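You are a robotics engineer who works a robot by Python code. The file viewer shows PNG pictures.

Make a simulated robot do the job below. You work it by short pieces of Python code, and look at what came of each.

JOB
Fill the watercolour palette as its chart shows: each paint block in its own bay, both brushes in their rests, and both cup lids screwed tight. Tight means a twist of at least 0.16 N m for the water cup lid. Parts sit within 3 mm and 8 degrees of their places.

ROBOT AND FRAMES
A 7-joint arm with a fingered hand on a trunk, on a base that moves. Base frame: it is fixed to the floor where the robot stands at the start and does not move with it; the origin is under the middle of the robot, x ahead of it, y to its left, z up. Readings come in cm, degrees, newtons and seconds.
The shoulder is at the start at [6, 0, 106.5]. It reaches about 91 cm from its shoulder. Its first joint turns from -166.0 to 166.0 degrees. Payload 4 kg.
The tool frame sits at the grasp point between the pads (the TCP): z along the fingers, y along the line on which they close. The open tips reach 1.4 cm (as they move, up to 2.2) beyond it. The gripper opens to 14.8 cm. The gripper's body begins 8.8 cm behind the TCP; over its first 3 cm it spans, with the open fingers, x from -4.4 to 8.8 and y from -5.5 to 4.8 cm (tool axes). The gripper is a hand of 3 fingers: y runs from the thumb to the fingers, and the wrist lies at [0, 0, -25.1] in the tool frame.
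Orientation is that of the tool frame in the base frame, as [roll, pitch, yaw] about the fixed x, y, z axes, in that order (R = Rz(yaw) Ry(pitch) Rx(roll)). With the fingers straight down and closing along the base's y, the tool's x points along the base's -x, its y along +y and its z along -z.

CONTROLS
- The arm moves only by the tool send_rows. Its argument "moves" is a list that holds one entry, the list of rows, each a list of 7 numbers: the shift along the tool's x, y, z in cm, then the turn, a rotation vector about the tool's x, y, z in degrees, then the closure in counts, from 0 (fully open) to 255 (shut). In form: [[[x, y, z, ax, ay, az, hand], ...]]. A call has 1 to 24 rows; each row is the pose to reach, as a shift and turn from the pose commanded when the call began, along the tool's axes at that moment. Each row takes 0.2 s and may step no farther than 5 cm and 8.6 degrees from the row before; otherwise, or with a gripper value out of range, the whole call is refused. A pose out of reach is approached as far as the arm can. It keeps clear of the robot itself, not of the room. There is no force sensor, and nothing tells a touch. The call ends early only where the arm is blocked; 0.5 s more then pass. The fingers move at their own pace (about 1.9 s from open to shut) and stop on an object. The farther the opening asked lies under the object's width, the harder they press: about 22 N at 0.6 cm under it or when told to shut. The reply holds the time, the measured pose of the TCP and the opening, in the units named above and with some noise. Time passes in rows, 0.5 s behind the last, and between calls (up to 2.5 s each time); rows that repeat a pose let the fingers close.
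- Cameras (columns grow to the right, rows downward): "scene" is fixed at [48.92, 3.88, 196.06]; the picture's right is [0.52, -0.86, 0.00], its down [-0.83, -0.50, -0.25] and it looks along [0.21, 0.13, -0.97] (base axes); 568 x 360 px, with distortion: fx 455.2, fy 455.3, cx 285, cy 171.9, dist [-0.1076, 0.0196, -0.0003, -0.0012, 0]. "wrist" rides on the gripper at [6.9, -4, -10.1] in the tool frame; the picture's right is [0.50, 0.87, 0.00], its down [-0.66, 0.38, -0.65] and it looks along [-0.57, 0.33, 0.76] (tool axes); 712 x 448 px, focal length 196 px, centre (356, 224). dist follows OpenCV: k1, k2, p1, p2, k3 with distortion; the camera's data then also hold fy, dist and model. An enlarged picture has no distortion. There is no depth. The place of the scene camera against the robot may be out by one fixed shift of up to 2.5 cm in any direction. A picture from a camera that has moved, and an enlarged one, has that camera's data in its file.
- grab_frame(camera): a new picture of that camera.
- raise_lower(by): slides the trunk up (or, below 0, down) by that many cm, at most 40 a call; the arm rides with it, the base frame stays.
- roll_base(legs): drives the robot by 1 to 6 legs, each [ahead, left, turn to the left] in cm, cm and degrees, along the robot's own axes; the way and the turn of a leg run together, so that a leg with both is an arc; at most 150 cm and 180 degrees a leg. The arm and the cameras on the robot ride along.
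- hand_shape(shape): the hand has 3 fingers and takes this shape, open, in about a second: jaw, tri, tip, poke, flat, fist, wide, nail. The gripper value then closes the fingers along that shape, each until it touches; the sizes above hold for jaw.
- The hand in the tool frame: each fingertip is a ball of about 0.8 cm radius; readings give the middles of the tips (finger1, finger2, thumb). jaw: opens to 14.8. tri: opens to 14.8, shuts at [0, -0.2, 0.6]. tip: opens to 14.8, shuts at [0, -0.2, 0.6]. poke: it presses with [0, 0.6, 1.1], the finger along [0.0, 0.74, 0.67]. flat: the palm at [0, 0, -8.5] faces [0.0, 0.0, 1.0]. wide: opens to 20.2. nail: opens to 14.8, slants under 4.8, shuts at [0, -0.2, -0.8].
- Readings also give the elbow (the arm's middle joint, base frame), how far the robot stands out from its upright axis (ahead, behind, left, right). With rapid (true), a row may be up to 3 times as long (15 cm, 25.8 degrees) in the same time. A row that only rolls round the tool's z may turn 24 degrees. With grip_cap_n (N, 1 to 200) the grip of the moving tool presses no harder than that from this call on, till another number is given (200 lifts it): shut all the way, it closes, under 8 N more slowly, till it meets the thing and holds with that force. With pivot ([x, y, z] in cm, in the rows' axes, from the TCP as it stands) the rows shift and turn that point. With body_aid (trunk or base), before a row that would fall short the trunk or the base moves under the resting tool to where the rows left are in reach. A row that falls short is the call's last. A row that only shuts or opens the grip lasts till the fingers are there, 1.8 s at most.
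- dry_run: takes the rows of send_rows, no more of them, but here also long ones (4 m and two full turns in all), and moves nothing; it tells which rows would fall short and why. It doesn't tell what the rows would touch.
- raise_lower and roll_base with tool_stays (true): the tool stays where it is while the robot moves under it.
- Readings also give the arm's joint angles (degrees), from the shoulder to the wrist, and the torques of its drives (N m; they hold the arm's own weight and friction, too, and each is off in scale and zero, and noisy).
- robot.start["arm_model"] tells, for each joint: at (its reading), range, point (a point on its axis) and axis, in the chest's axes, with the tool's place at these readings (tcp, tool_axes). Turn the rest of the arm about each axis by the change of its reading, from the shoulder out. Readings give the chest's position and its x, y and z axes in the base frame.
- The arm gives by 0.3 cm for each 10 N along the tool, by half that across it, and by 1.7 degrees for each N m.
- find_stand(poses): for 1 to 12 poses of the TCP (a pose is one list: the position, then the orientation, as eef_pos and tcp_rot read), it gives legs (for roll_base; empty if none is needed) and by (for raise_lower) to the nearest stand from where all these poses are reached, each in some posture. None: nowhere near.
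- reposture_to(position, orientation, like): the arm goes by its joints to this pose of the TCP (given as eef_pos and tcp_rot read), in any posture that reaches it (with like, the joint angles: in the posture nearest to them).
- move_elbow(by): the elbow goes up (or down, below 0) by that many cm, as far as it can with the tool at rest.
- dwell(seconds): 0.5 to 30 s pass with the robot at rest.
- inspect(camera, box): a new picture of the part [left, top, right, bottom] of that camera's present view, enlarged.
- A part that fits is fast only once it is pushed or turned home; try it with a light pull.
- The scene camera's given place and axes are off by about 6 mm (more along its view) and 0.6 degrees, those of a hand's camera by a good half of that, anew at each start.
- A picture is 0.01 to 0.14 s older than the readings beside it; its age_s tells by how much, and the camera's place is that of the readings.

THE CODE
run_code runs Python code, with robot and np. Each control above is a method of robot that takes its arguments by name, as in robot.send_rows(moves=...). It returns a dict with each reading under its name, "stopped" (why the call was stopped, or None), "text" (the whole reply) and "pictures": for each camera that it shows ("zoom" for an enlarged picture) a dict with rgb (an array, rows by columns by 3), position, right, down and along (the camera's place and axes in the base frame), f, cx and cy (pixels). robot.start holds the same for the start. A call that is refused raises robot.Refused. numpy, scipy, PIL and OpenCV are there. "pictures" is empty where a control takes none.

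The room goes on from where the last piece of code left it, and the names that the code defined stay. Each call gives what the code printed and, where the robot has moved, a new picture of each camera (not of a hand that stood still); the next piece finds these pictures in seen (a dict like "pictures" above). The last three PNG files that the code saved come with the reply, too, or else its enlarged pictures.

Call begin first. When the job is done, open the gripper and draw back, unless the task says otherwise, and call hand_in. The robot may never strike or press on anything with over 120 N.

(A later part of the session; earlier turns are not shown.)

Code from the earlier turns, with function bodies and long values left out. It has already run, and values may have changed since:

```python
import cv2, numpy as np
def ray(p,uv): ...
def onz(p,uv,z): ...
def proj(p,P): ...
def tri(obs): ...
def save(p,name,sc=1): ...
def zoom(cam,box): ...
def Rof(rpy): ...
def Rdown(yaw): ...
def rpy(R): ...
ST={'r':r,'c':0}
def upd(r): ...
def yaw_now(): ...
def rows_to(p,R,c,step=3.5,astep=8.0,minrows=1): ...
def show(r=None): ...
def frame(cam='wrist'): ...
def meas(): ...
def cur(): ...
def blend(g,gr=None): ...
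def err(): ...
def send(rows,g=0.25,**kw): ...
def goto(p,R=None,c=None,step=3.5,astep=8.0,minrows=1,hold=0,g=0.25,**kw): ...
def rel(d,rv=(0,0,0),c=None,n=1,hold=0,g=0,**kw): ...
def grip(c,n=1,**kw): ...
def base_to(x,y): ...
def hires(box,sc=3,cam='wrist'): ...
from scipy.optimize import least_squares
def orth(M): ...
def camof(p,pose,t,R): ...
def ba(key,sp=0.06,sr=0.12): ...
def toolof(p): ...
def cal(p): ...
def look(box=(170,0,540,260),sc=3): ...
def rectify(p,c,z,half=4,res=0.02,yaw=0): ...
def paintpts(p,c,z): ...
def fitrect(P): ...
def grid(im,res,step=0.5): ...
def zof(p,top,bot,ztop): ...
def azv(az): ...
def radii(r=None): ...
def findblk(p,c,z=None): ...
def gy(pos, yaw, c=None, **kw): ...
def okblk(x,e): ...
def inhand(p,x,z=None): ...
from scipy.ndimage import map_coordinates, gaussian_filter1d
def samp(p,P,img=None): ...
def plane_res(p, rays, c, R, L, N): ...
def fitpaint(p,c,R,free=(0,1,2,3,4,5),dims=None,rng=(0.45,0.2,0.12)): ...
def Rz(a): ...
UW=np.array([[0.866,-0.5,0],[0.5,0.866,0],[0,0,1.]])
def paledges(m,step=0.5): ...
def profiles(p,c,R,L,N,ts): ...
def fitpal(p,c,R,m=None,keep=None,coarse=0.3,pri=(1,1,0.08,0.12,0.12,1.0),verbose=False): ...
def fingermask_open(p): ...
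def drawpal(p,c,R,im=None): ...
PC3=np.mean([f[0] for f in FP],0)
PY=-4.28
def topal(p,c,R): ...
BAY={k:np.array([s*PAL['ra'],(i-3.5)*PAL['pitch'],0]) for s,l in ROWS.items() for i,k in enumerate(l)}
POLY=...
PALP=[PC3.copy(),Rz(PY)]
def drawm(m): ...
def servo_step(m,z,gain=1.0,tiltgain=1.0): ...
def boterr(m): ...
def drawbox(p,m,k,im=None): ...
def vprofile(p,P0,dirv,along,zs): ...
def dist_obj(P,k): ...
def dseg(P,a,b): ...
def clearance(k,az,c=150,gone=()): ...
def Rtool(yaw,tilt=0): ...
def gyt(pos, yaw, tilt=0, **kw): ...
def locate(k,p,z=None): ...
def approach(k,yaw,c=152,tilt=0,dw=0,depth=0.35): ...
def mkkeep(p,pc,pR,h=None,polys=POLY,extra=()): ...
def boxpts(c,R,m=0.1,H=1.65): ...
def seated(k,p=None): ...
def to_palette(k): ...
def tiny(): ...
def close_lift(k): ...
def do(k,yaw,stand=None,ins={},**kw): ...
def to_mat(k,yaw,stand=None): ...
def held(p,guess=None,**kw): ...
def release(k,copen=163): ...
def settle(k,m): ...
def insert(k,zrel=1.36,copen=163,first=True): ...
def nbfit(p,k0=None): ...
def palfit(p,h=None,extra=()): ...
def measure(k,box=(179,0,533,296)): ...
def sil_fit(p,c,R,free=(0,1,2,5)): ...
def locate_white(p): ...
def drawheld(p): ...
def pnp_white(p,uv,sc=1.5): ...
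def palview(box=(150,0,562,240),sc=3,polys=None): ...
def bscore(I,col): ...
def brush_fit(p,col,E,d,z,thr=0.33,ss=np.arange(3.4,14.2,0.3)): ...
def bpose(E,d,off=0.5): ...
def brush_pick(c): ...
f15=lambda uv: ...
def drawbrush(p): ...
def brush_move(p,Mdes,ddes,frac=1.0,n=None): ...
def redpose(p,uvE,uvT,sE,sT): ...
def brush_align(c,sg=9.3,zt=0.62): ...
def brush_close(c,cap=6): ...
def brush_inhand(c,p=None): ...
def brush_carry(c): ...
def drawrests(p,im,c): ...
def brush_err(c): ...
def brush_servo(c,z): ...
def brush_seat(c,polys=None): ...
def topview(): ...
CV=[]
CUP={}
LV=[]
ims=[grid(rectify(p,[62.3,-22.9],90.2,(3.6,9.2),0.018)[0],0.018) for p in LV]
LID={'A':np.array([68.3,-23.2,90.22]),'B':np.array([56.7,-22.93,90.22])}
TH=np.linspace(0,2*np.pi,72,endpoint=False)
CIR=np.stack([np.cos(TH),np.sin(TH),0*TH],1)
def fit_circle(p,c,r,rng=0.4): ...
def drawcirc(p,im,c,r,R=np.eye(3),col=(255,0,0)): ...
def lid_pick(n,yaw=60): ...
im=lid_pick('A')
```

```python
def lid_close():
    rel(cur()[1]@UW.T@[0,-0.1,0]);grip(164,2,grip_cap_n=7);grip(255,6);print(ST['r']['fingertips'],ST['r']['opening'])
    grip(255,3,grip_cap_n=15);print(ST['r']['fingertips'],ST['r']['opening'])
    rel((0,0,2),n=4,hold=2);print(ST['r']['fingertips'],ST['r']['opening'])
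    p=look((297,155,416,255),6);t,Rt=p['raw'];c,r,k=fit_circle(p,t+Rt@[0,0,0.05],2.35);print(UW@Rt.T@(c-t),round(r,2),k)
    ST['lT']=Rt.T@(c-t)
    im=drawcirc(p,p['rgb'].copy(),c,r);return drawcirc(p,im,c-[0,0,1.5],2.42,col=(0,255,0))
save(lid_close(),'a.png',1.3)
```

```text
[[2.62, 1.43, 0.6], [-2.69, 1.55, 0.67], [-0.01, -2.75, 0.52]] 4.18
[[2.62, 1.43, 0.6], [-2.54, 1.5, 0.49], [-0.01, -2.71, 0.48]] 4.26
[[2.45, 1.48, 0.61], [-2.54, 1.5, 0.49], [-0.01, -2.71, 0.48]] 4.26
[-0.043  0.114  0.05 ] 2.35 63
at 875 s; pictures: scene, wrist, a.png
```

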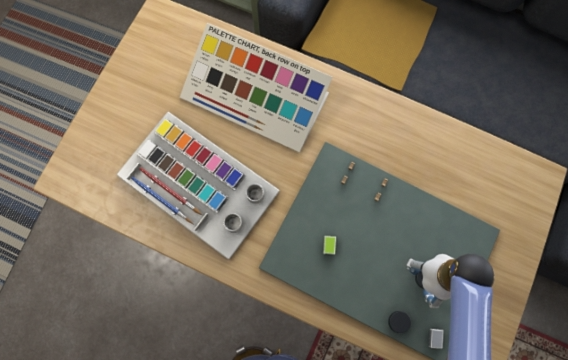

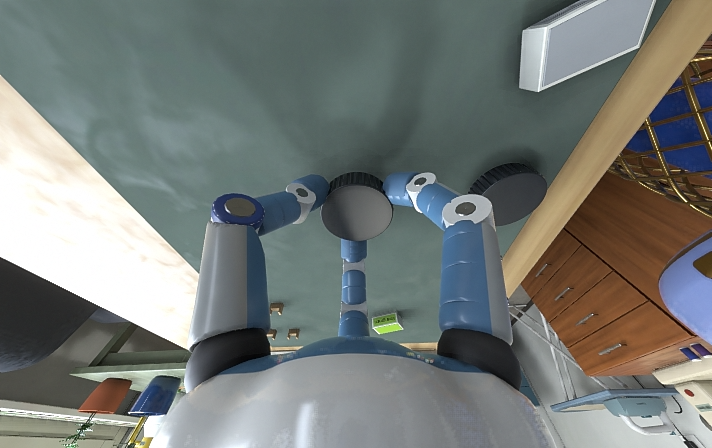

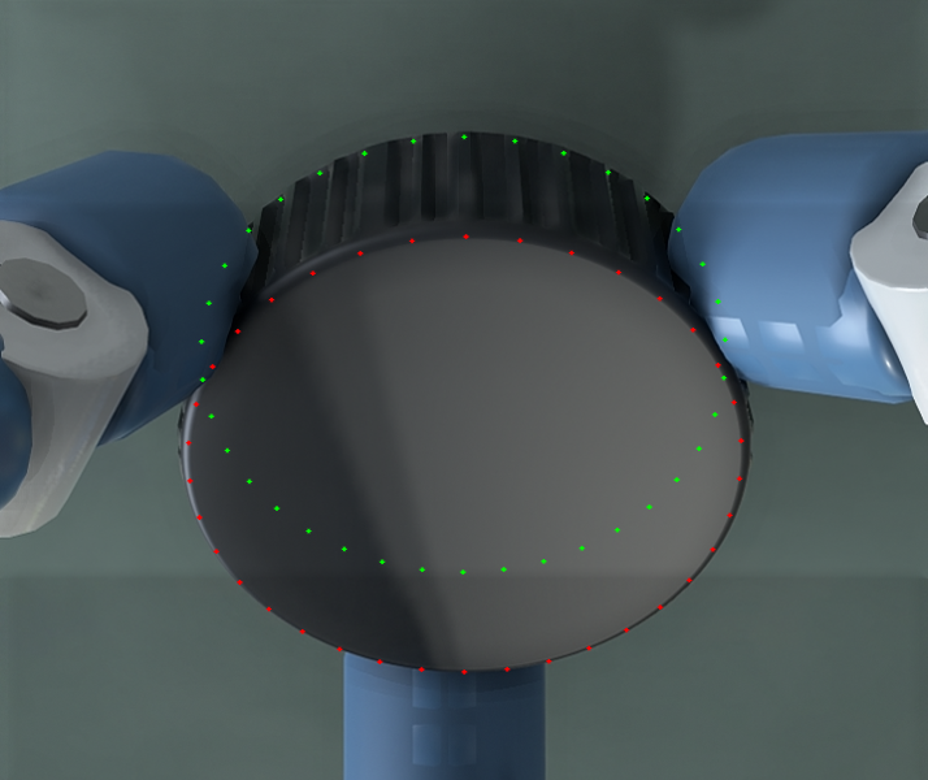

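```python
HL=1.55
POLYL=POLY+[[(318,168),(396,168),(396,242),(318,242)]]
def lid_carry(cup,yaw=70):
    rel((0,0,6),n=3);b=ST['r']['robot x, y, heading'];gyt((b[0]+50,b[1]+10,99),yaw,0);base_to(8,6)
    W=PC3+Rz(PY)@CUP[cup];T=W-Rdown(yaw)@ST['lT'];gyt([T[0],T[1],99],yaw,0);gyt(T+[0,0,HL+1.6],yaw,0,step=1.5,hold=2)
def lid_err(cup,fitlid=True):
    p=palview((179,60,533,330),3,POLYL);pc,pR=p['pal'];t,Rt=p['raw']
    if fitlid:
        c,r,k=fit_circle(p,t+Rt@ST['lT'],2.35,0.2)
        if k>45 and abs(r-2.35)<0.05: ST['lT']=Rt.T@(c-t)
        print('  lid in hand',np.round(UW@Rt.T@(c-t),2),round(r,2),k)
    e=pR.T@(t+Rt@ST['lT']-pc)-CUP[cup];print('  lid top minus rim centre',np.round(e,2))
    im=drawcirc(p,p['rgb'].copy(),t+Rt@ST['lT'],2.35);im=drawcirc(p,im,pc+pR@CUP[cup],2.045,col=(0,255,0));im=drawcirc(p,im,pc+pR@(CUP[cup]*[1,1,0]+[0,0,-0.7]),2.045,col=(255,255,0))
    return p,e,im
lid_carry('B');p,e,im=lid_err('B');save(im,'a.png');show()
```

```text
nb 0 [ 0.03 -0.01 -0.01] [ 0.08  0.04 -0.16] 11 0.011 -3.78
  lid in hand [-0.03  0.1   0.05] 2.36 57
  lid top minus rim centre [-0.3   0.05  3.41]
pos [64.05, 21.05, 96.11] rot [180.0, -0.2, -110.0] yaw 70.0 open 4.25 tips [[2.65, 1.53, 0.59], [-2.54, 1.5, 0.49], [-0.01, -2.71, 0.48]] q [7.6, 43.9, 36.9, 86.3, -29.0, 59.7, -123.9] base [7.83, 6.73, -0.3]
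at 883 s; pictures: scene, wrist, a.png
```

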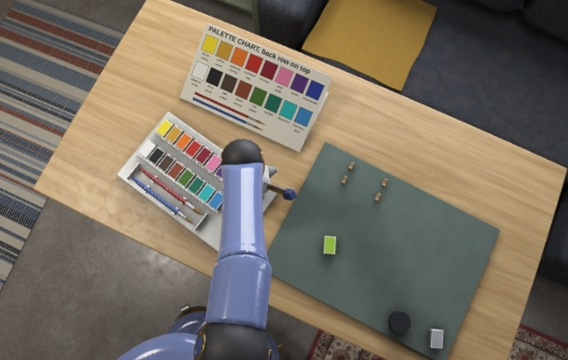

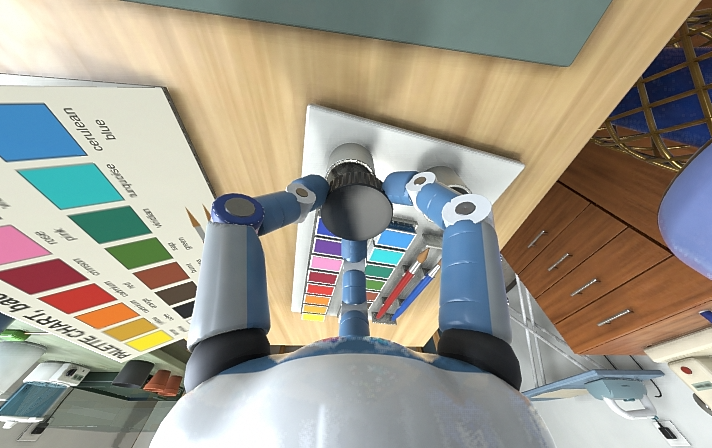

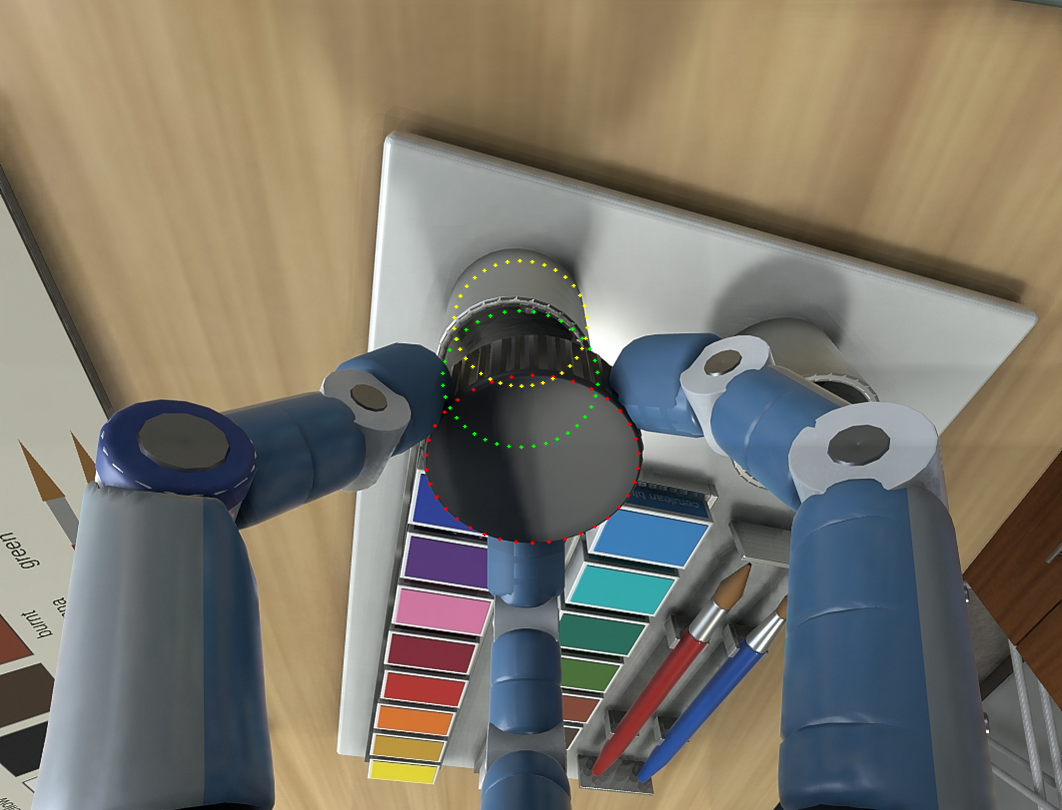

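```python
def fit_cup(p,c,rim=True,half=62,rng=0.6):
    c=np.array(c,float);v=p['position']-c;a0=np.arctan2(v[1],v[0]);th=a0+np.radians(np.linspace(-half,half,31));D=np.stack([np.cos(th),np.sin(th),0*th],1)
    out=[]
    for dz in ([0,-3.36] if rim else [-3.36]):
        cc=c+[0,0,dz]
        for rg in(rng,0.2,0.1):
            ts=np.arange(-rg,rg,0.01);I,ok=samp(p,cc+D[:,None]*(2.045+ts)[None,:,None],p['rgb'].astype(np.float32).mean(2))
            G=abs(gaussian_filter1d(I,2,axis=1,order=1))
            if dz==0: # outermost strong edge
                j=np.array([np.flatnonzero(g>0.55*g.max())[-1]-1 for g in G])
            else: j=G.argmax(1)
            s=least_squares(lambda x:D[:,:2]@x-ts[j],[0,0],loss='cauchy',f_scale=0.03);cc[:2]+=s.x
        out.append((cc-[0,0,dz],int((abs(s.fun)<0.05).sum())))
    return out
def blocks_pal(p,pc0):
    pR=PALP[1];res=[]
    for k in ['ultra','violet','pink','cerulean','turq','viridian','crimson','sap']:
        c0=pc0+pR@(BAY[k]+[0,0,1.26])
        try: o=fitpaint(p,c0,pR,free=(0,1,2,5),rng=(0.3,0.15,0.1))
        except Exception: continue
        if o[3]>=42 and np.linalg.norm(o[0]-c0)<0.7: res.append(o[0]-pR@(BAY[k]+[-0.02,-0.07,1.26]))
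    return np.array(res)
def cup_look(cup,rim=True,fitlid=True):
    p=look((238,90,475,330),3);t,Rt=p['raw'];c0=ST.get('cupW')
    o=fit_cup(p,c0,rim);print('  cup arcs',[(np.round(c,2),n) for c,n in o])
    cw=np.mean([c for c,n in o if n>15],0)
    r=blocks_pal(p,cw-PALP[1]@CUP[cup])
    if len(r): print('  cup from blocks',np.round(r.mean(0)+PALP[1]@CUP[cup],2),len(r))
    if fitlid:
        c,rr,k=fit_circle(p,t+Rt@ST['lT'],2.35,0.2)
        if k>45 and abs(rr-2.35)<0.05: ST['lT']=Rt.T@(c-t)
        print('  lid in hand',np.round(UW@Rt.T@(c-t),2),round(rr,2),k)
    ST['cupW']=cw;e=t+Rt@ST['lT']-cw;print('  lid top minus rim centre',np.round(e,2))
    im=drawcirc(p,p['rgb'].copy(),t+Rt@ST['lT'],2.35);im=drawcirc(p,im,cw,2.045,col=(0,255,0));im=drawcirc(p,im,cw-[0,0,3.36],2.045,col=(255,255,0))
    return p,e,im
ST['cupW']=PC3+Rz(PY)@CUP['B']+[0.15,-0.3,-0.1]
p,e,im=cup_look('B');rel([-e[0],-e[1],HL+0.9-e[2]],n=2,hold=1);p,e,im=cup_look('B');save(im[:450],'a.png',1.5)
```

```text
cup arcs [(array([64.59, 20.7 , 92.63]), 28), (array([64.58, 20.72, 92.63]), 27)]
  cup from blocks [64.63 20.67 92.52] 1
  lid in hand [-0.03  0.11  0.05] 2.36 56
  lid top minus rim centre [-0.51  0.41  3.35]
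  cup arcs [(array([64.27, 20.7 , 92.63]), 22), (array([64.33, 20.76, 92.63]), 26)]
  cup from blocks [64.36 20.62 92.55] 2
  lid in hand [-0.02  0.11  0.05] 2.36 57
  lid top minus rim centre [-0.01  0.03  2.32]
at 883 s; pictures: scene, wrist, a.png
```

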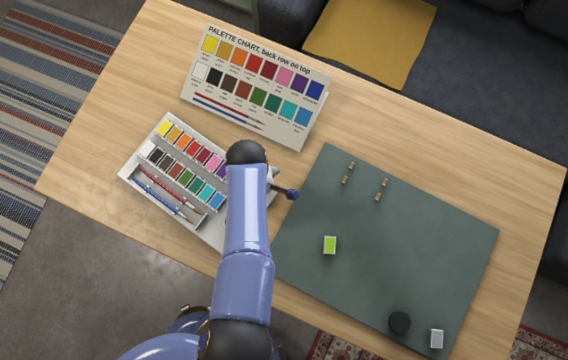

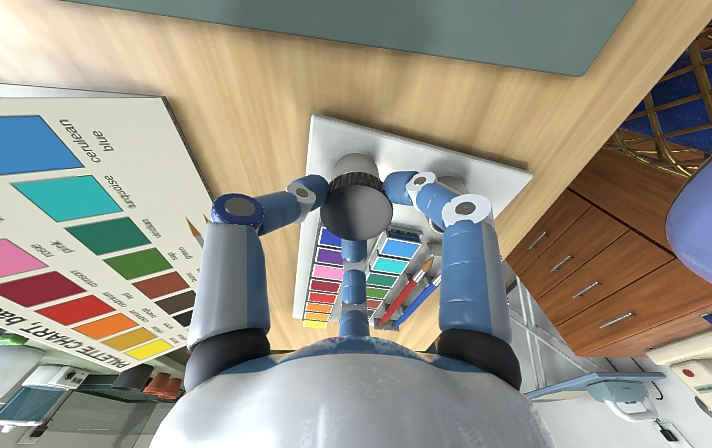

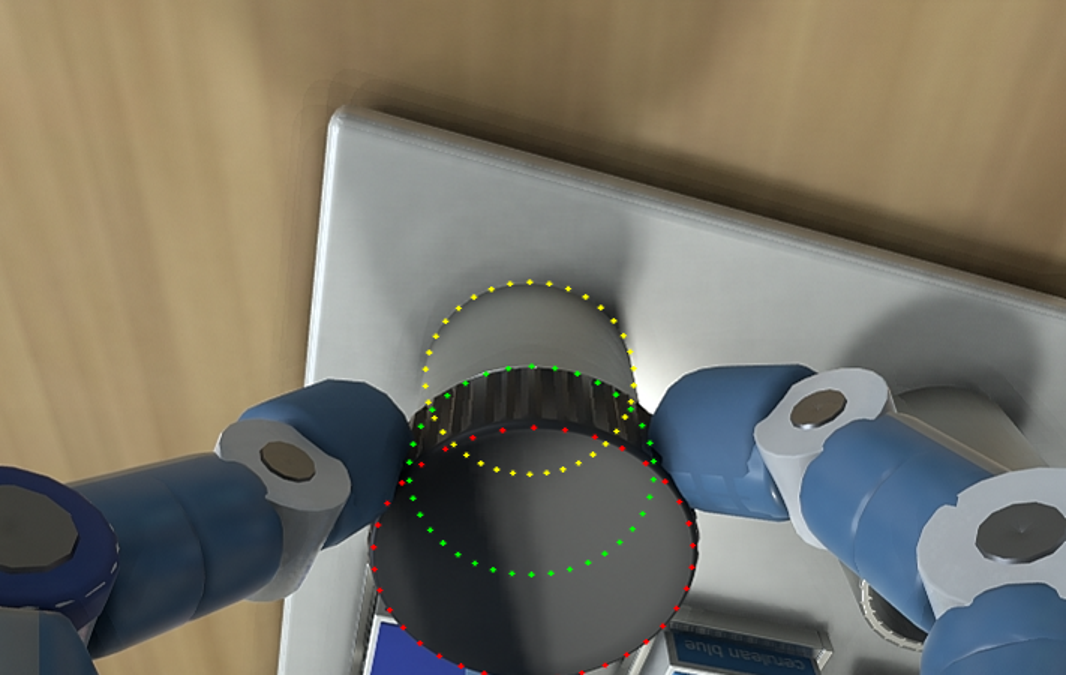

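```python
tiny()
def tq(): return np.array(ST['r']['joint torques'])
def lower_lid(e):
    h=e[2];rel([-e[0],-e[1]-0.03,1.8-h],hold=2);h=1.8;tq0=tq();e0=err()[0]
    while h>0.1:
        rel((0,0,-0.2),hold=1);h-=0.2;dt=tq()-tq0;print(round(h,2),np.round(err()[0]-e0,2),np.round(dt,2),[f[2] for f in ST['r']['fingertips']])
        if dt[1]>2.2 and dt[3]>0.8: break
    return tq0,e0
tq0,e0=lower_lid(e);p,e,im=cup_look('B',rim=False);save(im[:450],'a.png',1.5)
```

```text
1.6 [ 0.12  0.   -0.21] [-0.28  0.5   0.01  0.07  0.01 -0.02  0.01] [0.59, 0.49, 0.48]
1.4 [ 0.16  0.05 -0.09] [-0.12  0.45 -0.01  0.05 -0.01  0.01  0.  ] [0.59, 0.49, 0.48]
1.2 [ 0.06  0.   -0.19] [-0.22  0.43 -0.07  0.11  0.    0.01  0.02] [0.59, 0.49, 0.48]
1.0 [ 0.2   0.13 -0.04] [ 0.57  0.17 -0.42 -0.73 -0.3   0.18 -0.05] [0.6, 0.49, 0.48]
0.8 [ 0.18  0.09 -0.14] [ 0.82  0.9  -1.6  -0.75 -0.78 -0.11  0.05] [0.6, 0.49, 0.48]
0.6 [0.18 0.09 0.04] [ 1.24  1.09 -1.43 -0.1  -0.68 -0.02 -0.01] [0.6, 0.49, 0.48]
0.4 [0.2  0.05 0.31] [ 0.97  4.36 -2.3   1.2  -0.64 -0.22  0.  ] [0.6, 0.49, 0.48]
  cup arcs [(array([64.49, 20.79, 92.63]), 24)]
  cup from blocks [64.55 20.63 92.6 ] 2
  lid in hand [-0.11  0.13  0.05] 2.4 59
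  lid top minus rim centre [-0.02  0.15  0.86]
at 888 s; pictures: scene, wrist, t.png, a.png
```

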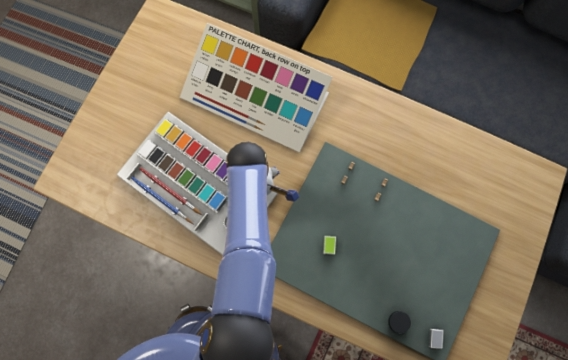

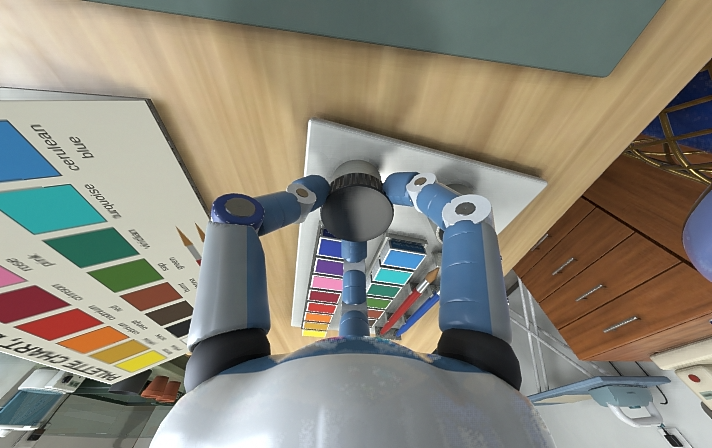

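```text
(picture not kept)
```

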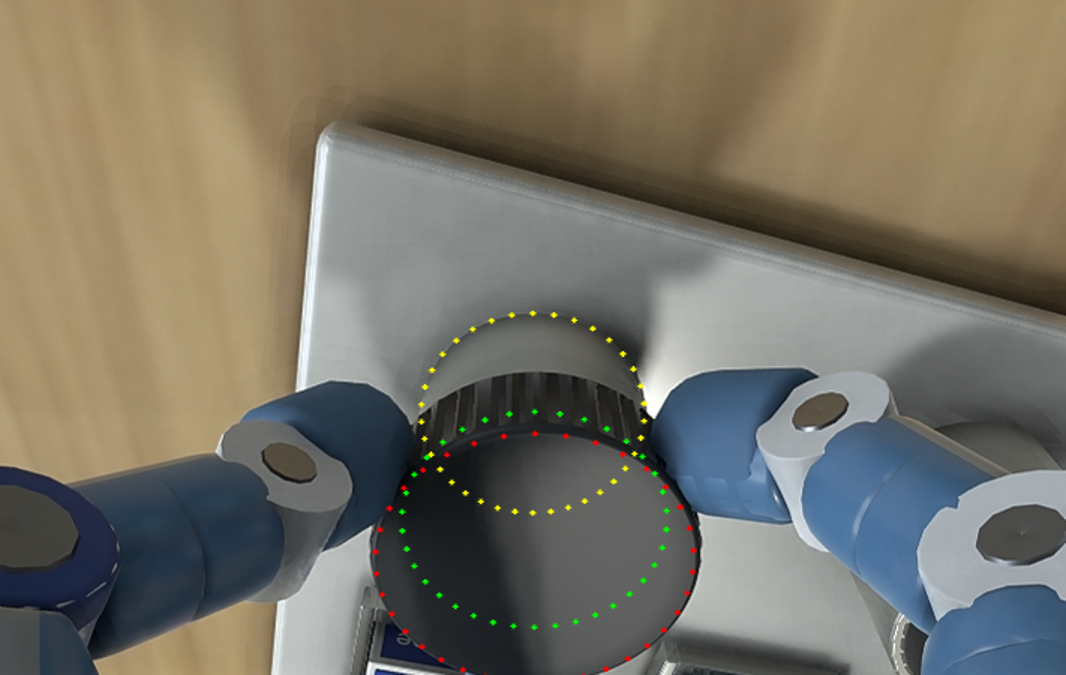

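```python
tiny()
def twist(deg,dz=0,step=8,hold=1):
    c=np.array([*ST['lT'][:2],0]);n=int(np.ceil(abs(deg)/step));rows=[]
    for i in range(n):
        a=deg*(i+1)/n;s=c-Rz(a)@c;rows.append([s[0],s[1],dz*(i+1)/n,0,0,a,ST['c']])
    r=send(rows+[rows[-1]]*hold,g=0);ST['yaw']-=deg;return r
def rep(tag):
    e,er=err();print(tag,'z',ST['r']['eef_pos'][2],'err',np.round(e-e0,2),'yawlag %.1f'%er[2],'tq',np.round(tq()-tq0,2),'q7',ST['r']['joint angles'][6],'tips',np.round(np.degrees(np.arctan2(*np.array(ST['r']['fingertips'])[:,[1,0]].T))-[30,150,-90],1))
rel((0.03,0.1,0.08),hold=1);rep('start');TOT=0
for i in range(8):
    twist(24,0.02);TOT+=24;rep(TOT)
    if abs(tq()[6]-tq0[6])>0.2: break
```

```text
start z 93.62 err [ 0.16 -0.04  0.23] yawlag 0.0 tq [ 0.24  4.05 -1.59  1.51 -0.27 -0.11  0.02] q7 -123.7 tips [ 0.1 -0.6 -0.2]
24 z 93.54 err [ 0.08 -0.02  0.17] yawlag 0.1 tq [-0.02  2.68 -1.83  1.61 -0.04  0.3   0.03] q7 -103.0 tips [ 0.1 -2.1 -0.2]
48 z 93.52 err [ 0.1  -0.03  0.17] yawlag -0.1 tq [-0.28  2.87 -1.73  0.38 -0.08 -0.2   0.06] q7 -81.9 tips [-1.4 -2.1 -0.2]
72 z 93.45 err [0.13 0.01 0.12] yawlag 0.1 tq [ 0.19  3.02 -2.52  1.04 -0.14  0.35  0.07] q7 -61.2 tips [ 0.6 -2.1 -0.2]
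96 z 93.41 err [0.04 0.07 0.1 ] yawlag 0.1 tq [ 0.04  2.9  -2.83  0.45 -0.07 -0.03  0.02] q7 -40.5 tips [ 0.6 -2.1 -0.2]
120 z 93.39 err [0.05 0.06 0.1 ] yawlag 0.2 tq [ 0.05  2.22 -3.36  0.76 -0.17 -0.29  0.02] q7 -20.0 tips [ 0.6  1.2 -0.2]
144 z 93.41 err [ 0.09 -0.04  0.14] yawlag 0.1 tq [ 0.45  2.3  -3.65  0.28 -0.24 -0.39  0.02] q7 0.8 tips [1.  2.2 0.8]
168 z 93.39 err [ 0.07 -0.08  0.14] yawlag 0.2 tq [ 0.05  2.32 -4.18  0.65 -0.09 -0.31  0.04] q7 21.4 tips [-1.5  2.2  0.8]
192 z 93.31 err [ 0.15 -0.01  0.08] yawlag -0.0 tq [ 0.06  1.81 -3.8  -0.4   0.04 -0.95  0.03] q7 42.5 tips [-0.2  2.2  0.8]
at 896 s; pictures: scene, wrist, t.png
```

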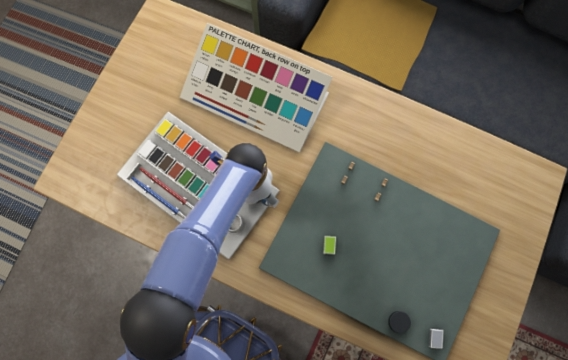

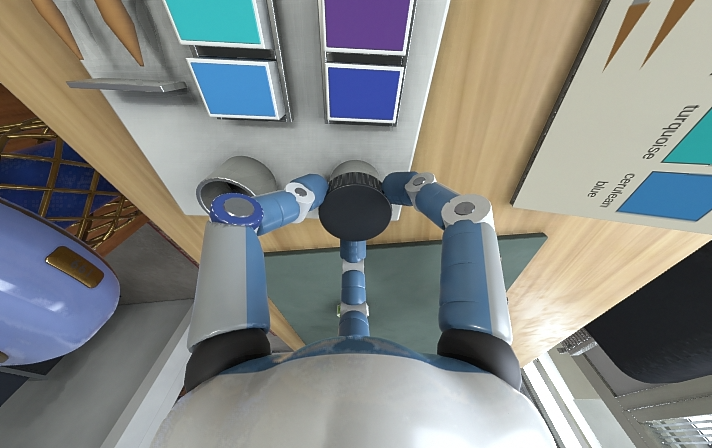

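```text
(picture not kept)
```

```python
tiny()
for i in range(10):
    if ST['r']['joint angles'][6]>150: break
    twist(12,0.012,step=6);TOT+=12;rep(TOT)
    if abs(tq()[6]-tq0[6])>0.14: break
```

```text
204 z 93.31 err [ 0.13 -0.01  0.09] yawlag -0.0 tq [-0.53  1.79 -3.85 -0.4   0.22 -0.9   0.08] q7 52.9 tips [-0.2  2.2  0.8]
216 z 93.31 err [ 0.09 -0.03  0.1 ] yawlag 0.4 tq [-0.41  2.17 -4.3  -0.84  0.27 -0.72 -0.02] q7 62.9 tips [-3.3 -1.3  0.8]
228 z 93.3 err [ 0.07 -0.02  0.11] yawlag 0.1 tq [ 0.18  2.22 -4.18 -0.9   0.22 -0.77  0.04] q7 73.7 tips [-3.3 -1.3  0.8]
240 z 93.35 err [ 0.03 -0.06  0.17] yawlag 0.1 tq [-0.63  2.09 -4.47 -0.38  0.19 -0.83  0.07] q7 84.0 tips [-3.3  1.6  0.8]
252 z 93.33 err [ 0.04 -0.05  0.16] yawlag 0.0 tq [-0.06  3.18 -4.71  1.08  0.09 -0.34  0.03] q7 94.4 tips [1.8 1.6 0.8]
264 z 93.39 err [ 0.06 -0.    0.23] yawlag 0.0 tq [-0.35  2.48 -5.24  0.33  0.22 -0.55  0.06] q7 104.9 tips [-1.1  1.6  0.8]
276 z 93.39 err [0.05 0.01 0.24] yawlag -0.1 tq [-0.38  2.12 -5.48  0.74  0.18 -0.28  0.04] q7 115.6 tips [-1.4  1.6  0.8]
288 z 93.27 err [-0.07  0.06  0.14] yawlag 0.2 tq [ 0.81  2.04 -6.74  0.71 -0.2  -0.7   0.08] q7 125.6 tips [2.5 1.6 0.8]
300 z 93.27 err [-0.07  0.08  0.15] yawlag 0.2 tq [ 0.92  2.63 -6.93  0.26 -0.27 -0.67  0.05] q7 136.0 tips [2.5 1.6 0.8]
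312 z 93.25 err [-0.07  0.1   0.14] yawlag 0.3 tq [ 1.02  3.17 -7.19  0.72 -0.35 -0.49  0.07] q7 146.5 tips [-1.2 -1.4  0.8]
at 904 s; pictures: scene, wrist, t.png
```

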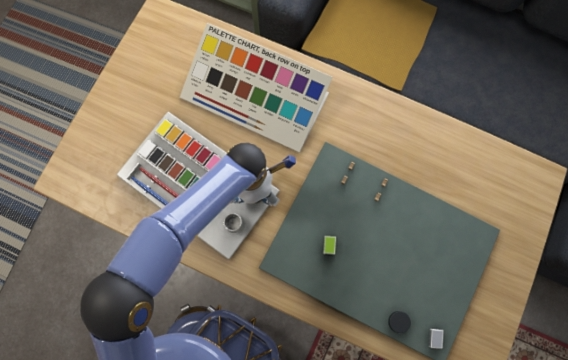

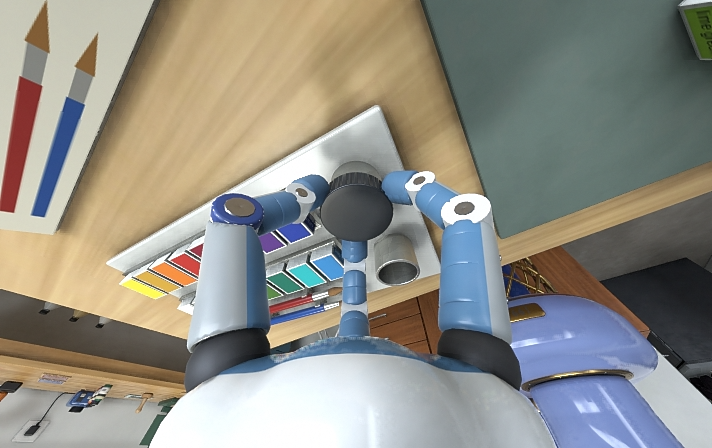

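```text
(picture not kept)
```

```python
tiny()
def regrip(cup,yaw=60):
    global tq0,e0
    c_lid=cur()[0]+cur()[1]@ST['lT']+(err()[0]-e0)*[0,0,1]
    rel((0,0,float(np.clip((err()[0]-e0)[2],0,0.3))));grip(148,3);rel((0,0,2.5),n=3)
    gyt(c_lid+[0,0,2.5],yaw,0,hold=2)
    p=look((267,110,445,260),4);t,Rt=p['raw'];c,r,k=fit_circle(p,t+[0,0,-2.5],2.36);print('lid',c,round(r,2),k);assert k>30
    rel(c+[0,0,0.0]-t,n=4,hold=1)
    grip(164,2,grip_cap_n=7);grip(255,5);grip(255,3,grip_cap_n=18)
    p=look((267,150,445,262),4);t,Rt=p['raw'];c,r,k=fit_circle(p,t+Rt@[0,0,0.0],2.36,0.3);print('in hand',UW@Rt.T@(c-t),round(r,2),k,ST['r']['fingertips'])
    if k>40: ST['lT']=Rt.T@(c-t)
    tq0=tq();e0=err()[0];rel((0,0,-0.1),hold=1)
regrip('B');rep('start')
for i in range(20):
    twist(12,0.012,step=6);TOT+=12;rep(TOT)
    if abs(tq()[6]-tq0[6])>0.14: break
```

```text
lid [64.489 20.92  93.075] 2.45 48
in hand [-0.146 -0.025  0.   ] 2.42 56 [[2.55, 1.41, 0.49], [-2.5, 1.45, 0.52], [0.03, -2.78, 0.5]]
start z 93.14 err [-0.02 -0.01  0.09] yawlag -0.1 tq [ 0.18  1.28 -0.46  1.06  0.07  0.47 -0.01] q7 -115.6 tips [-1.1 -0.1  0.6]
324 z 93.17 err [ 0.01 -0.08  0.13] yawlag 0.0 tq [-1.08  2.1  -0.39  2.52  0.57  0.74  0.03] q7 -105.2 tips [0.8 2.1 0.6]
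336 z 93.14 err [ 0.02 -0.08  0.11] yawlag -0.1 tq [-1.39  3.07 -0.41  2.26  0.68  0.61  0.03] q7 -94.6 tips [0.8 2.1 0.6]
348 z 93.12 err [ 0.03 -0.1   0.11] yawlag -0.1 tq [-1.42  3.08 -0.57  2.44  0.53  0.35  0.02] q7 -84.3 tips [0.8 2.1 0.6]
360 z 93.03 err [-0.04 -0.04  0.03] yawlag -0.2 tq [-1.4   3.44 -0.84  1.74  0.64  0.47  0.02] q7 -73.7 tips [0.8 2.1 0.6]
372 z 93.05 err [-0.04 -0.05  0.06] yawlag -0.2 tq [-0.73  2.02 -0.22  2.24  0.56  1.04 -0.02] q7 -63.5 tips [0.8 2.1 0.6]
384 z 93.03 err [-0.03 -0.06  0.05] yawlag -0.2 tq [-1.9   2.2  -0.49  1.95  0.92  0.81  0.01] q7 -52.9 tips [0.8 0.  0.6]
396 z 93.01 err [-0.02 -0.09  0.04] yawlag -0.2 tq [-2.41  3.14 -0.6   2.08  0.91  0.52  0.03] q7 -42.7 tips [0.8 0.  0.6]
408 z 92.99 err [-0.01 -0.12  0.04] yawlag -0.1 tq [-1.65  2.72 -1.16  1.86  0.59  0.18  0.03] q7 -32.5 tips [0.8 0.  0.6]
420 z 92.98 err [-0.   -0.22  0.04] yawlag 0.0 tq [-1.67  3.35 -1.15  1.46  0.68  0.11  0.04] q7 -22.3 tips [0.8 0.  0.6]
432 z 92.97 err [-0.04 -0.23  0.04] yawlag -0.1 tq [-2.33  2.64 -0.93  2.1   0.93  0.44  0.03] q7 -11.6 tips [2.1 0.4 0.6]
444 z 92.98 err [-0.03 -0.22  0.06] yawlag -0.4 tq [-2.67  1.47 -0.7  -0.2   1.01 -0.18  0.03] q7 -1.1 tips [2.1 0.4 0.6]
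456 z 92.97 err [-0.07 -0.25  0.06] yawlag -0.1 tq [-2.54  1.38 -1.03  1.32  1.03  0.43  0.04] q7 8.8 tips [ 0.6 -1.8  0.6]
468 z 92.96 err [-0.07 -0.25  0.07] yawlag -0.2 tq [-2.64  1.18 -1.28 -0.34  1.   -0.2   0.04] q7 19.4 tips [ 0.6 -1.8  0.6]
480 z 92.94 err [-0.08 -0.28  0.06] yawlag -0.3 tq [-2.31  1.22 -1.18 -0.61  1.06 -0.12  0.04] q7 29.6 tips [ 0.6 -1.8  0.6]
492 z 92.93 err [-0.1  -0.27  0.06] yawlag -0.2 tq [-2.61  0.77 -1.64 -0.52  1.11 -0.18  0.04] q7 40.1 tips [ 0.6 -1.8  0.6]
504 z 92.89 err [-0.15 -0.23  0.03] yawlag -0.3 tq [-2.09  1.53 -2.45  1.09  0.79  0.28  0.01] q7 50.6 tips [1.9 1.1 0.6]
516 z 92.9 err [-0.15 -0.24  0.05] yawlag -0.1 tq [-1.6   1.24 -3.19 -0.62  0.57 -0.26  0.02] q7 60.6 tips [ 1.9 -1.2  0.6]
528 z 92.84 err [-0.23 -0.23  0.01] yawlag -0.3 tq [-2.05  1.15 -3.22 -0.51  0.82 -0.16  0.02] q7 71.3 tips [ 1.9 -1.2  0.6]
540 z 92.84 err [-0.23 -0.21  0.02] yawlag -0.1 tq [-1.92  0.99 -3.28 -0.84  0.81 -0.21  0.02] q7 81.3 tips [ 1.9 -1.2  0.6]
552 z 92.83 err [-0.23 -0.21  0.02] yawlag -0.2 tq [-1.02  1.07 -4.4  -0.09  0.36 -0.2   0.  ] q7 91.8 tips [ 0.8 -1.2  0.6]
at 936 s; pictures: scene, wrist, t.png
```

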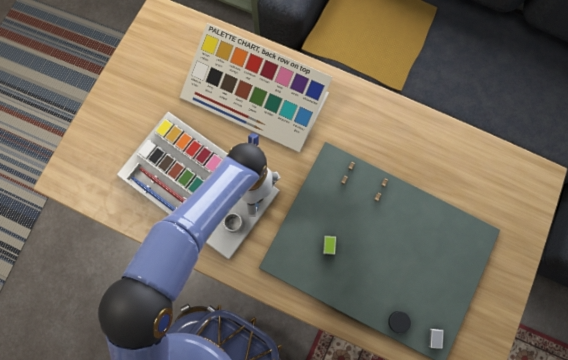

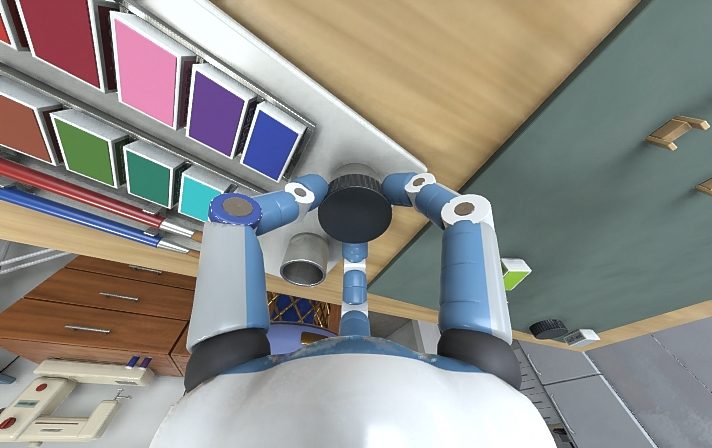

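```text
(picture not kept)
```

```python
tiny()
def regrip(cup,yaw=60):
    global tq0,e0
    c_lid=cur()[0]+cur()[1]@ST['lT']+(err()[0]-e0)*[0,0,1]
    rel((0,0,float(np.clip((err()[0]-e0)[2],0,0.3))));grip(148,3);rel((0,0,2.5),n=3)
    gyt(c_lid+[0,0,2.5],yaw,0,hold=2)
    p=look((267,110,445,260),4);t,Rt=p['raw'];c,r,k=fit_circle(p,t+[0,0,-2.5],2.36);assert k>30
    c=p['position']+(c-p['position'])*2.37/r;print('lid',c,round(r,2),k)
    rel(c+[0,0,0.0]-t-Rt@(UW.T@[0,-0.04,0]),n=4,hold=1)
    grip(164,2,grip_cap_n=7);grip(255,5);grip(255,3,grip_cap_n=18)
    p=look((267,150,445,262),4);t,Rt=p['raw'];c,r,k=fit_circle(p,t+Rt@[0,0,0.0],2.36,0.3);c=p['position']+(c-p['position'])*2.37/r;print('in hand',UW@Rt.T@(c-t),round(r,2),k,ST['r']['fingertips'])
    if k>40: ST['lT']=Rt.T@(c-t)
    tq0=tq();e0=err()[0];rel((0,0,-0.1),hold=1)
def rep(tag):
    e,er=err();print(tag,'z',ST['r']['eef_pos'][2],'err',np.round(e-e0,2),'lag %.1f'%er[2],'tq2 %.1f tq7 %.2f'%((tq()-tq0)[1],tq()[6]),'q7',ST['r']['joint angles'][6],np.round(np.mean(np.degrees(np.arctan2(*np.array(ST['r']['fingertips'])[:,[1,0]].T))-[30,150,-90]),1))
def run_turn(cup,maxdeg,thr=0.13,stepdeg=12,every=1):
    global TOT
    for i in range(int(maxdeg/stepdeg)):
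        if ST['r']['joint angles'][6]>142: regrip(cup)
        twist(stepdeg,0.0013*stepdeg,step=6);TOT+=stepdeg
        if i%every==0 or abs(tq()[6])>0.09: rep(TOT)
        if abs(tq()[6])>thr: return True
    return False
print(run_turn('B',200))
```

```text
564 z 92.82 err [-0.28 -0.19  0.03] lag -0.1 tq2 1.1 tq7 0.06 q7 101.5 -1.2
576 z 92.8 err [-0.24 -0.17  0.02] lag 0.0 tq2 2.5 tq7 0.05 q7 111.7 0.6
588 z 92.83 err [-0.12 -0.02  0.07] lag 0.2 tq2 2.2 tq7 0.01 q7 122.0 0.6
600 z 92.82 err [-0.11 -0.01  0.07] lag 0.0 tq2 2.6 tq7 0.05 q7 132.9 0.6
612 z 92.81 err [-0.08 -0.    0.08] lag 0.1 tq2 2.6 tq7 0.07 q7 143.3 0.6
lid [64.506 20.539 93.362] 2.48 51
in hand [-0.161  0.025  0.137] 2.34 55 [[2.42, 1.44, 0.52], [-2.62, 1.51, 0.63], [0.06, -2.69, 0.59]]
624 z 93.15 err [-0.01 -0.01  0.08] lag 0.2 tq2 2.2 tq7 0.06 q7 -107.6 0.7
636 z 93.1 err [0.02 0.04 0.04] lag -0.3 tq2 1.7 tq7 0.08 q7 -96.7 0.4
648 z 93.09 err [0.01 0.03 0.05] lag -0.2 tq2 1.7 tq7 0.09 q7 -86.3 0.4
660 z 93.08 err [0.13 0.1  0.05] lag -0.1 tq2 1.9 tq7 0.06 q7 -75.8 0.4
672 z 93.07 err [0.12 0.08 0.06] lag -0.1 tq2 2.3 tq7 0.08 q7 -65.7 0.2
684 z 93.13 err [0.07 0.15 0.13] lag -0.2 tq2 1.6 tq7 0.07 q7 -55.0 0.2
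696 z 93.13 err [0.05 0.16 0.15] lag -0.2 tq2 1.6 tq7 0.08 q7 -44.6 0.2
708 z 93.07 err [-0.22  0.06  0.1 ] lag -0.1 tq2 2.0 tq7 0.09 q7 -34.6 0.0
720 z 93.06 err [-0.23  0.07  0.11] lag -0.1 tq2 1.2 tq7 0.07 q7 -23.9 0.0
732 z 92.97 err [-0.06  0.02  0.04] lag -0.2 tq2 1.3 tq7 0.05 q7 -13.4 0.1
744 z 92.96 err [-0.06  0.03  0.04] lag -0.2 tq2 1.5 tq7 0.07 q7 -3.1 -0.1
False
at 965 s; pictures: scene, wrist, t.png
```

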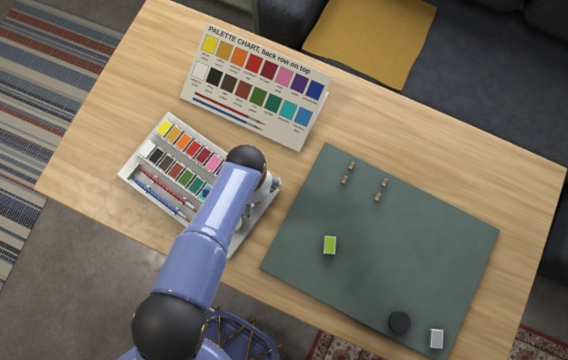

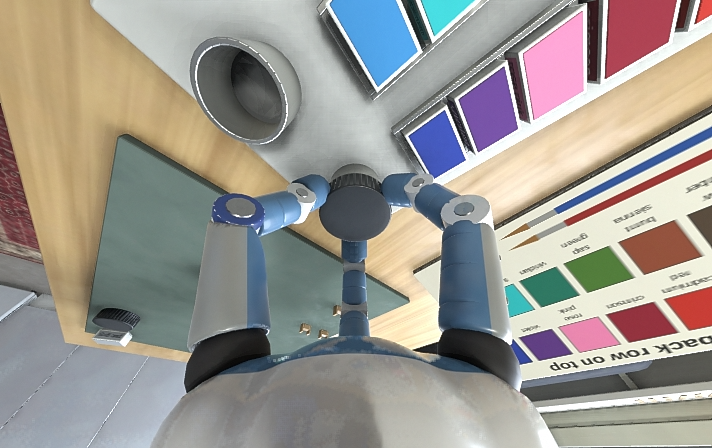

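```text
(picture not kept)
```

```python
def lid_height(p,c0=None,draw=True):
    t,Rt=p['raw'];c0=np.array([t[0],t[1],92.63]) if c0 is None else c0
    (c,n),=fit_cup(p,c0,False,half=40,rng=0.5)
    v=p['position']-c;a0=np.arctan2(v[1],v[0]);th=a0+np.radians(np.linspace(-25,25,21));D=np.stack([np.cos(th),np.sin(th),0*th],1)
    zs=np.arange(-2.2,1.6,0.02);I,ok=samp(p,c+2.42*D[:,None]+zs[None,:,None]*[0,0,1.],p['rgb'].astype(np.float32).mean(2))
    pr=I.mean(0);g=gaussian_filter1d(pr,1.5,order=1);zb=zs[np.argmin(g[zs<0])]
    print('cup',np.round(c,2),n,'lid bottom minus rim %.2f'%zb)
    return c,zb
p=look((297,135,416,255),6);c,zb=lid_height(p)
im=drawcirc(p,p['rgb'].copy(),c-[0,0,3.36],2.045,col=(255,255,0));save(drawcirc(p,im,c+[0,0,zb],2.42,col=(0,255,0)),'a.png')
```

```text
cup [64.06 21.03 92.63] 27 lid bottom minus rim -1.08
at 965 s; pictures: a.png
```

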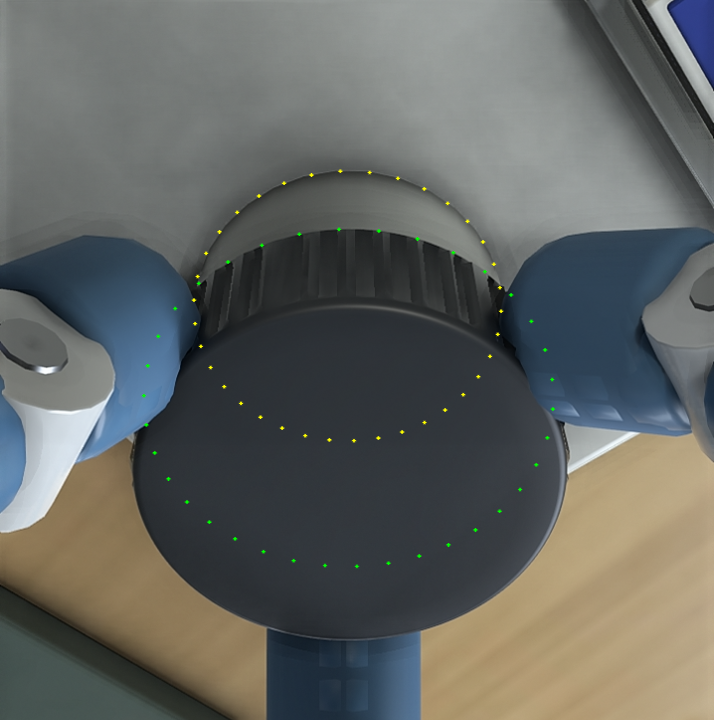

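```python
strips=[p['rgb'][220:330,190:520]]
for i in range(5):
    twist(25,0.015,step=6);TOT+=25;rep(TOT)
    p=look((297,135,416,255),6);c,zb=lid_height(p);strips.append(p['rgb'][220:330,190:520])
    if abs(tq()[6])>0.14: break
im=np.vstack(strips);save(np.clip((im/255.)**0.6*255,0,255).astype(np.uint8),'a.png',1.5)
```

```text
769 z 93.09 err [ 0.02 -0.02  0.19] lag -0.2 tq2 1.2 tq7 0.08 q7 18.6 -0.1
cup [64.36 21.   92.63] 31 lid bottom minus rim -1.08
794 z 92.96 err [-0.01  0.24  0.07] lag 0.2 tq2 2.1 tq7 0.00 q7 39.8 -0.1
cup [64.36 20.9  92.63] 30 lid bottom minus rim -1.10
819 z 92.93 err [0.08 0.14 0.06] lag 0.1 tq2 2.7 tq7 -0.01 q7 60.6 -0.6
cup [64.5  20.86 92.63] 27 lid bottom minus rim -1.12
844 z 92.93 err [-0.04  0.11  0.07] lag -0.2 tq2 1.1 tq7 0.05 q7 82.6 -0.3
cup [64.35 21.03 92.63] 26 lid bottom minus rim -1.18
869 z 92.91 err [-0.03  0.12  0.07] lag -0.1 tq2 1.5 tq7 0.01 q7 104.4 -0.3
cup [64.58 21.03 92.63] 31 lid bottom minus rim -1.20
at 972 s; pictures: scene, wrist, a.png
```

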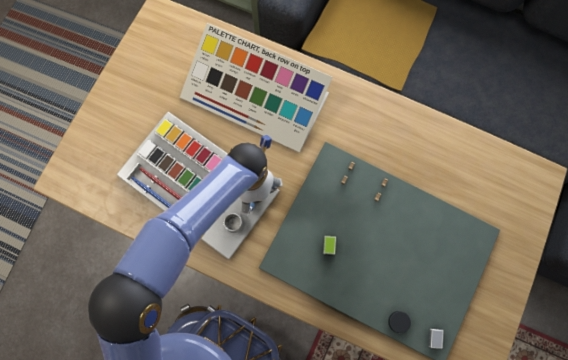

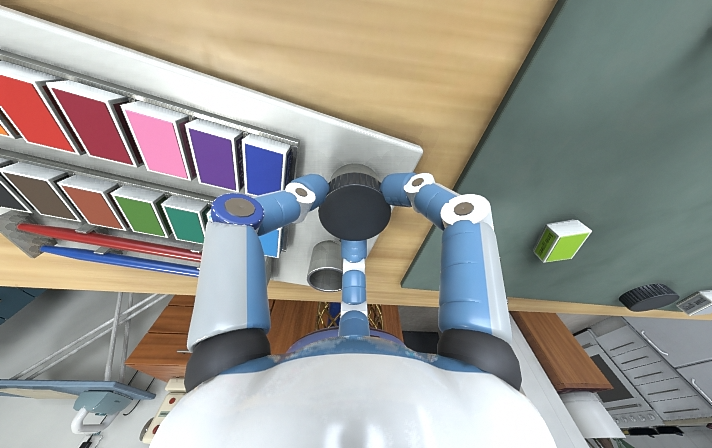

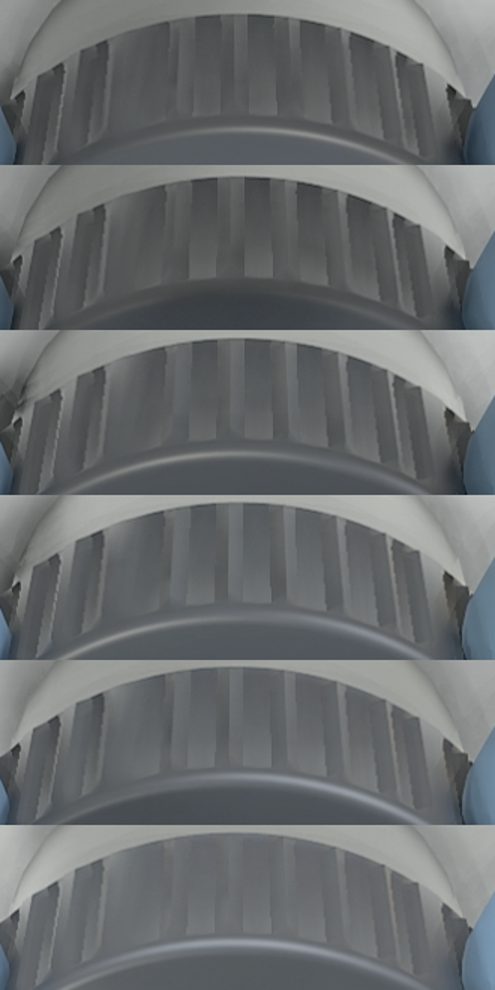

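```python
tiny()
def run_turn(cup,maxdeg,thr=0.15,stepdeg=10,every=4):
    global TOT
    for i in range(int(maxdeg/stepdeg)):
        if ST['r']['joint angles'][6]>142: regrip(cup)
        twist(stepdeg,0.0008*stepdeg,step=5);TOT+=stepdeg
        if i%every==0 or abs(tq()[6])>0.11: rep(TOT)
        if abs(tq()[6])>thr: return True
    return False
print(run_turn('B',330));p=look((297,135,416,255),6);lid_height(p)
```

```text
879 z 92.86 err [0.01 0.18 0.02] lag -0.0 tq2 1.5 tq7 0.15 q7 112.8 -0.3
889 z 92.83 err [-0.03  0.2   0.  ] lag 0.4 tq2 2.6 tq7 0.17 q7 121.3 -2.1
True
cup [64.49 20.67 92.63] 29 lid bottom minus rim -1.20
at 974 s; pictures: scene, wrist, t.png
```

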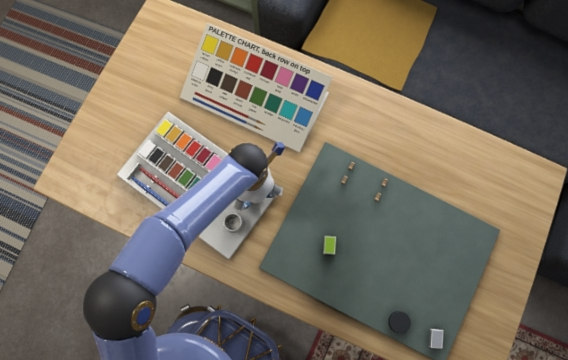

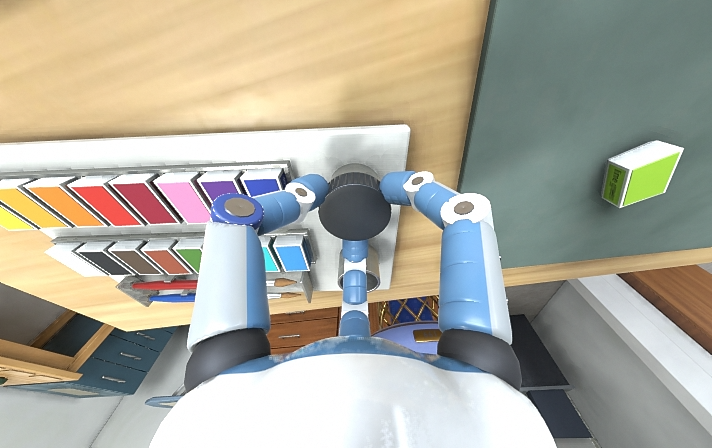

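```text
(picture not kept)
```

```python
def tighten(target=0.36,maxn=8):
    global TOT
    strips=[]
    for i in range(maxn):
        if ST['r']['joint angles'][6]>160: print('limit');break
        twist(4,0,step=2);TOT+=4;rep(TOT)
        p=look((297,135,416,210),6);strips.append(p['rgb'][220:330,190:520])
        if tq()[6]>target: break
    im=np.vstack(strips);save(np.clip((im/255.)**0.6*255,0,255).astype(np.uint8),'a.png')
tighten()
```

```text
893 z 92.86 err [-0.04  0.2   0.03] lag 0.2 tq2 2.0 tq7 0.27 q7 124.8 -2.2
897 z 92.86 err [-0.04  0.22  0.03] lag 0.4 tq2 1.7 tq7 0.31 q7 128.3 -2.2
901 z 92.86 err [-0.03  0.21  0.03] lag 0.7 tq2 1.5 tq7 0.34 q7 131.5 -1.9
905 z 92.84 err [-0.01  0.22  0.01] lag 0.5 tq2 2.9 tq7 0.39 q7 135.2 -1.8
at 977 s; pictures: scene, wrist, a.png
```

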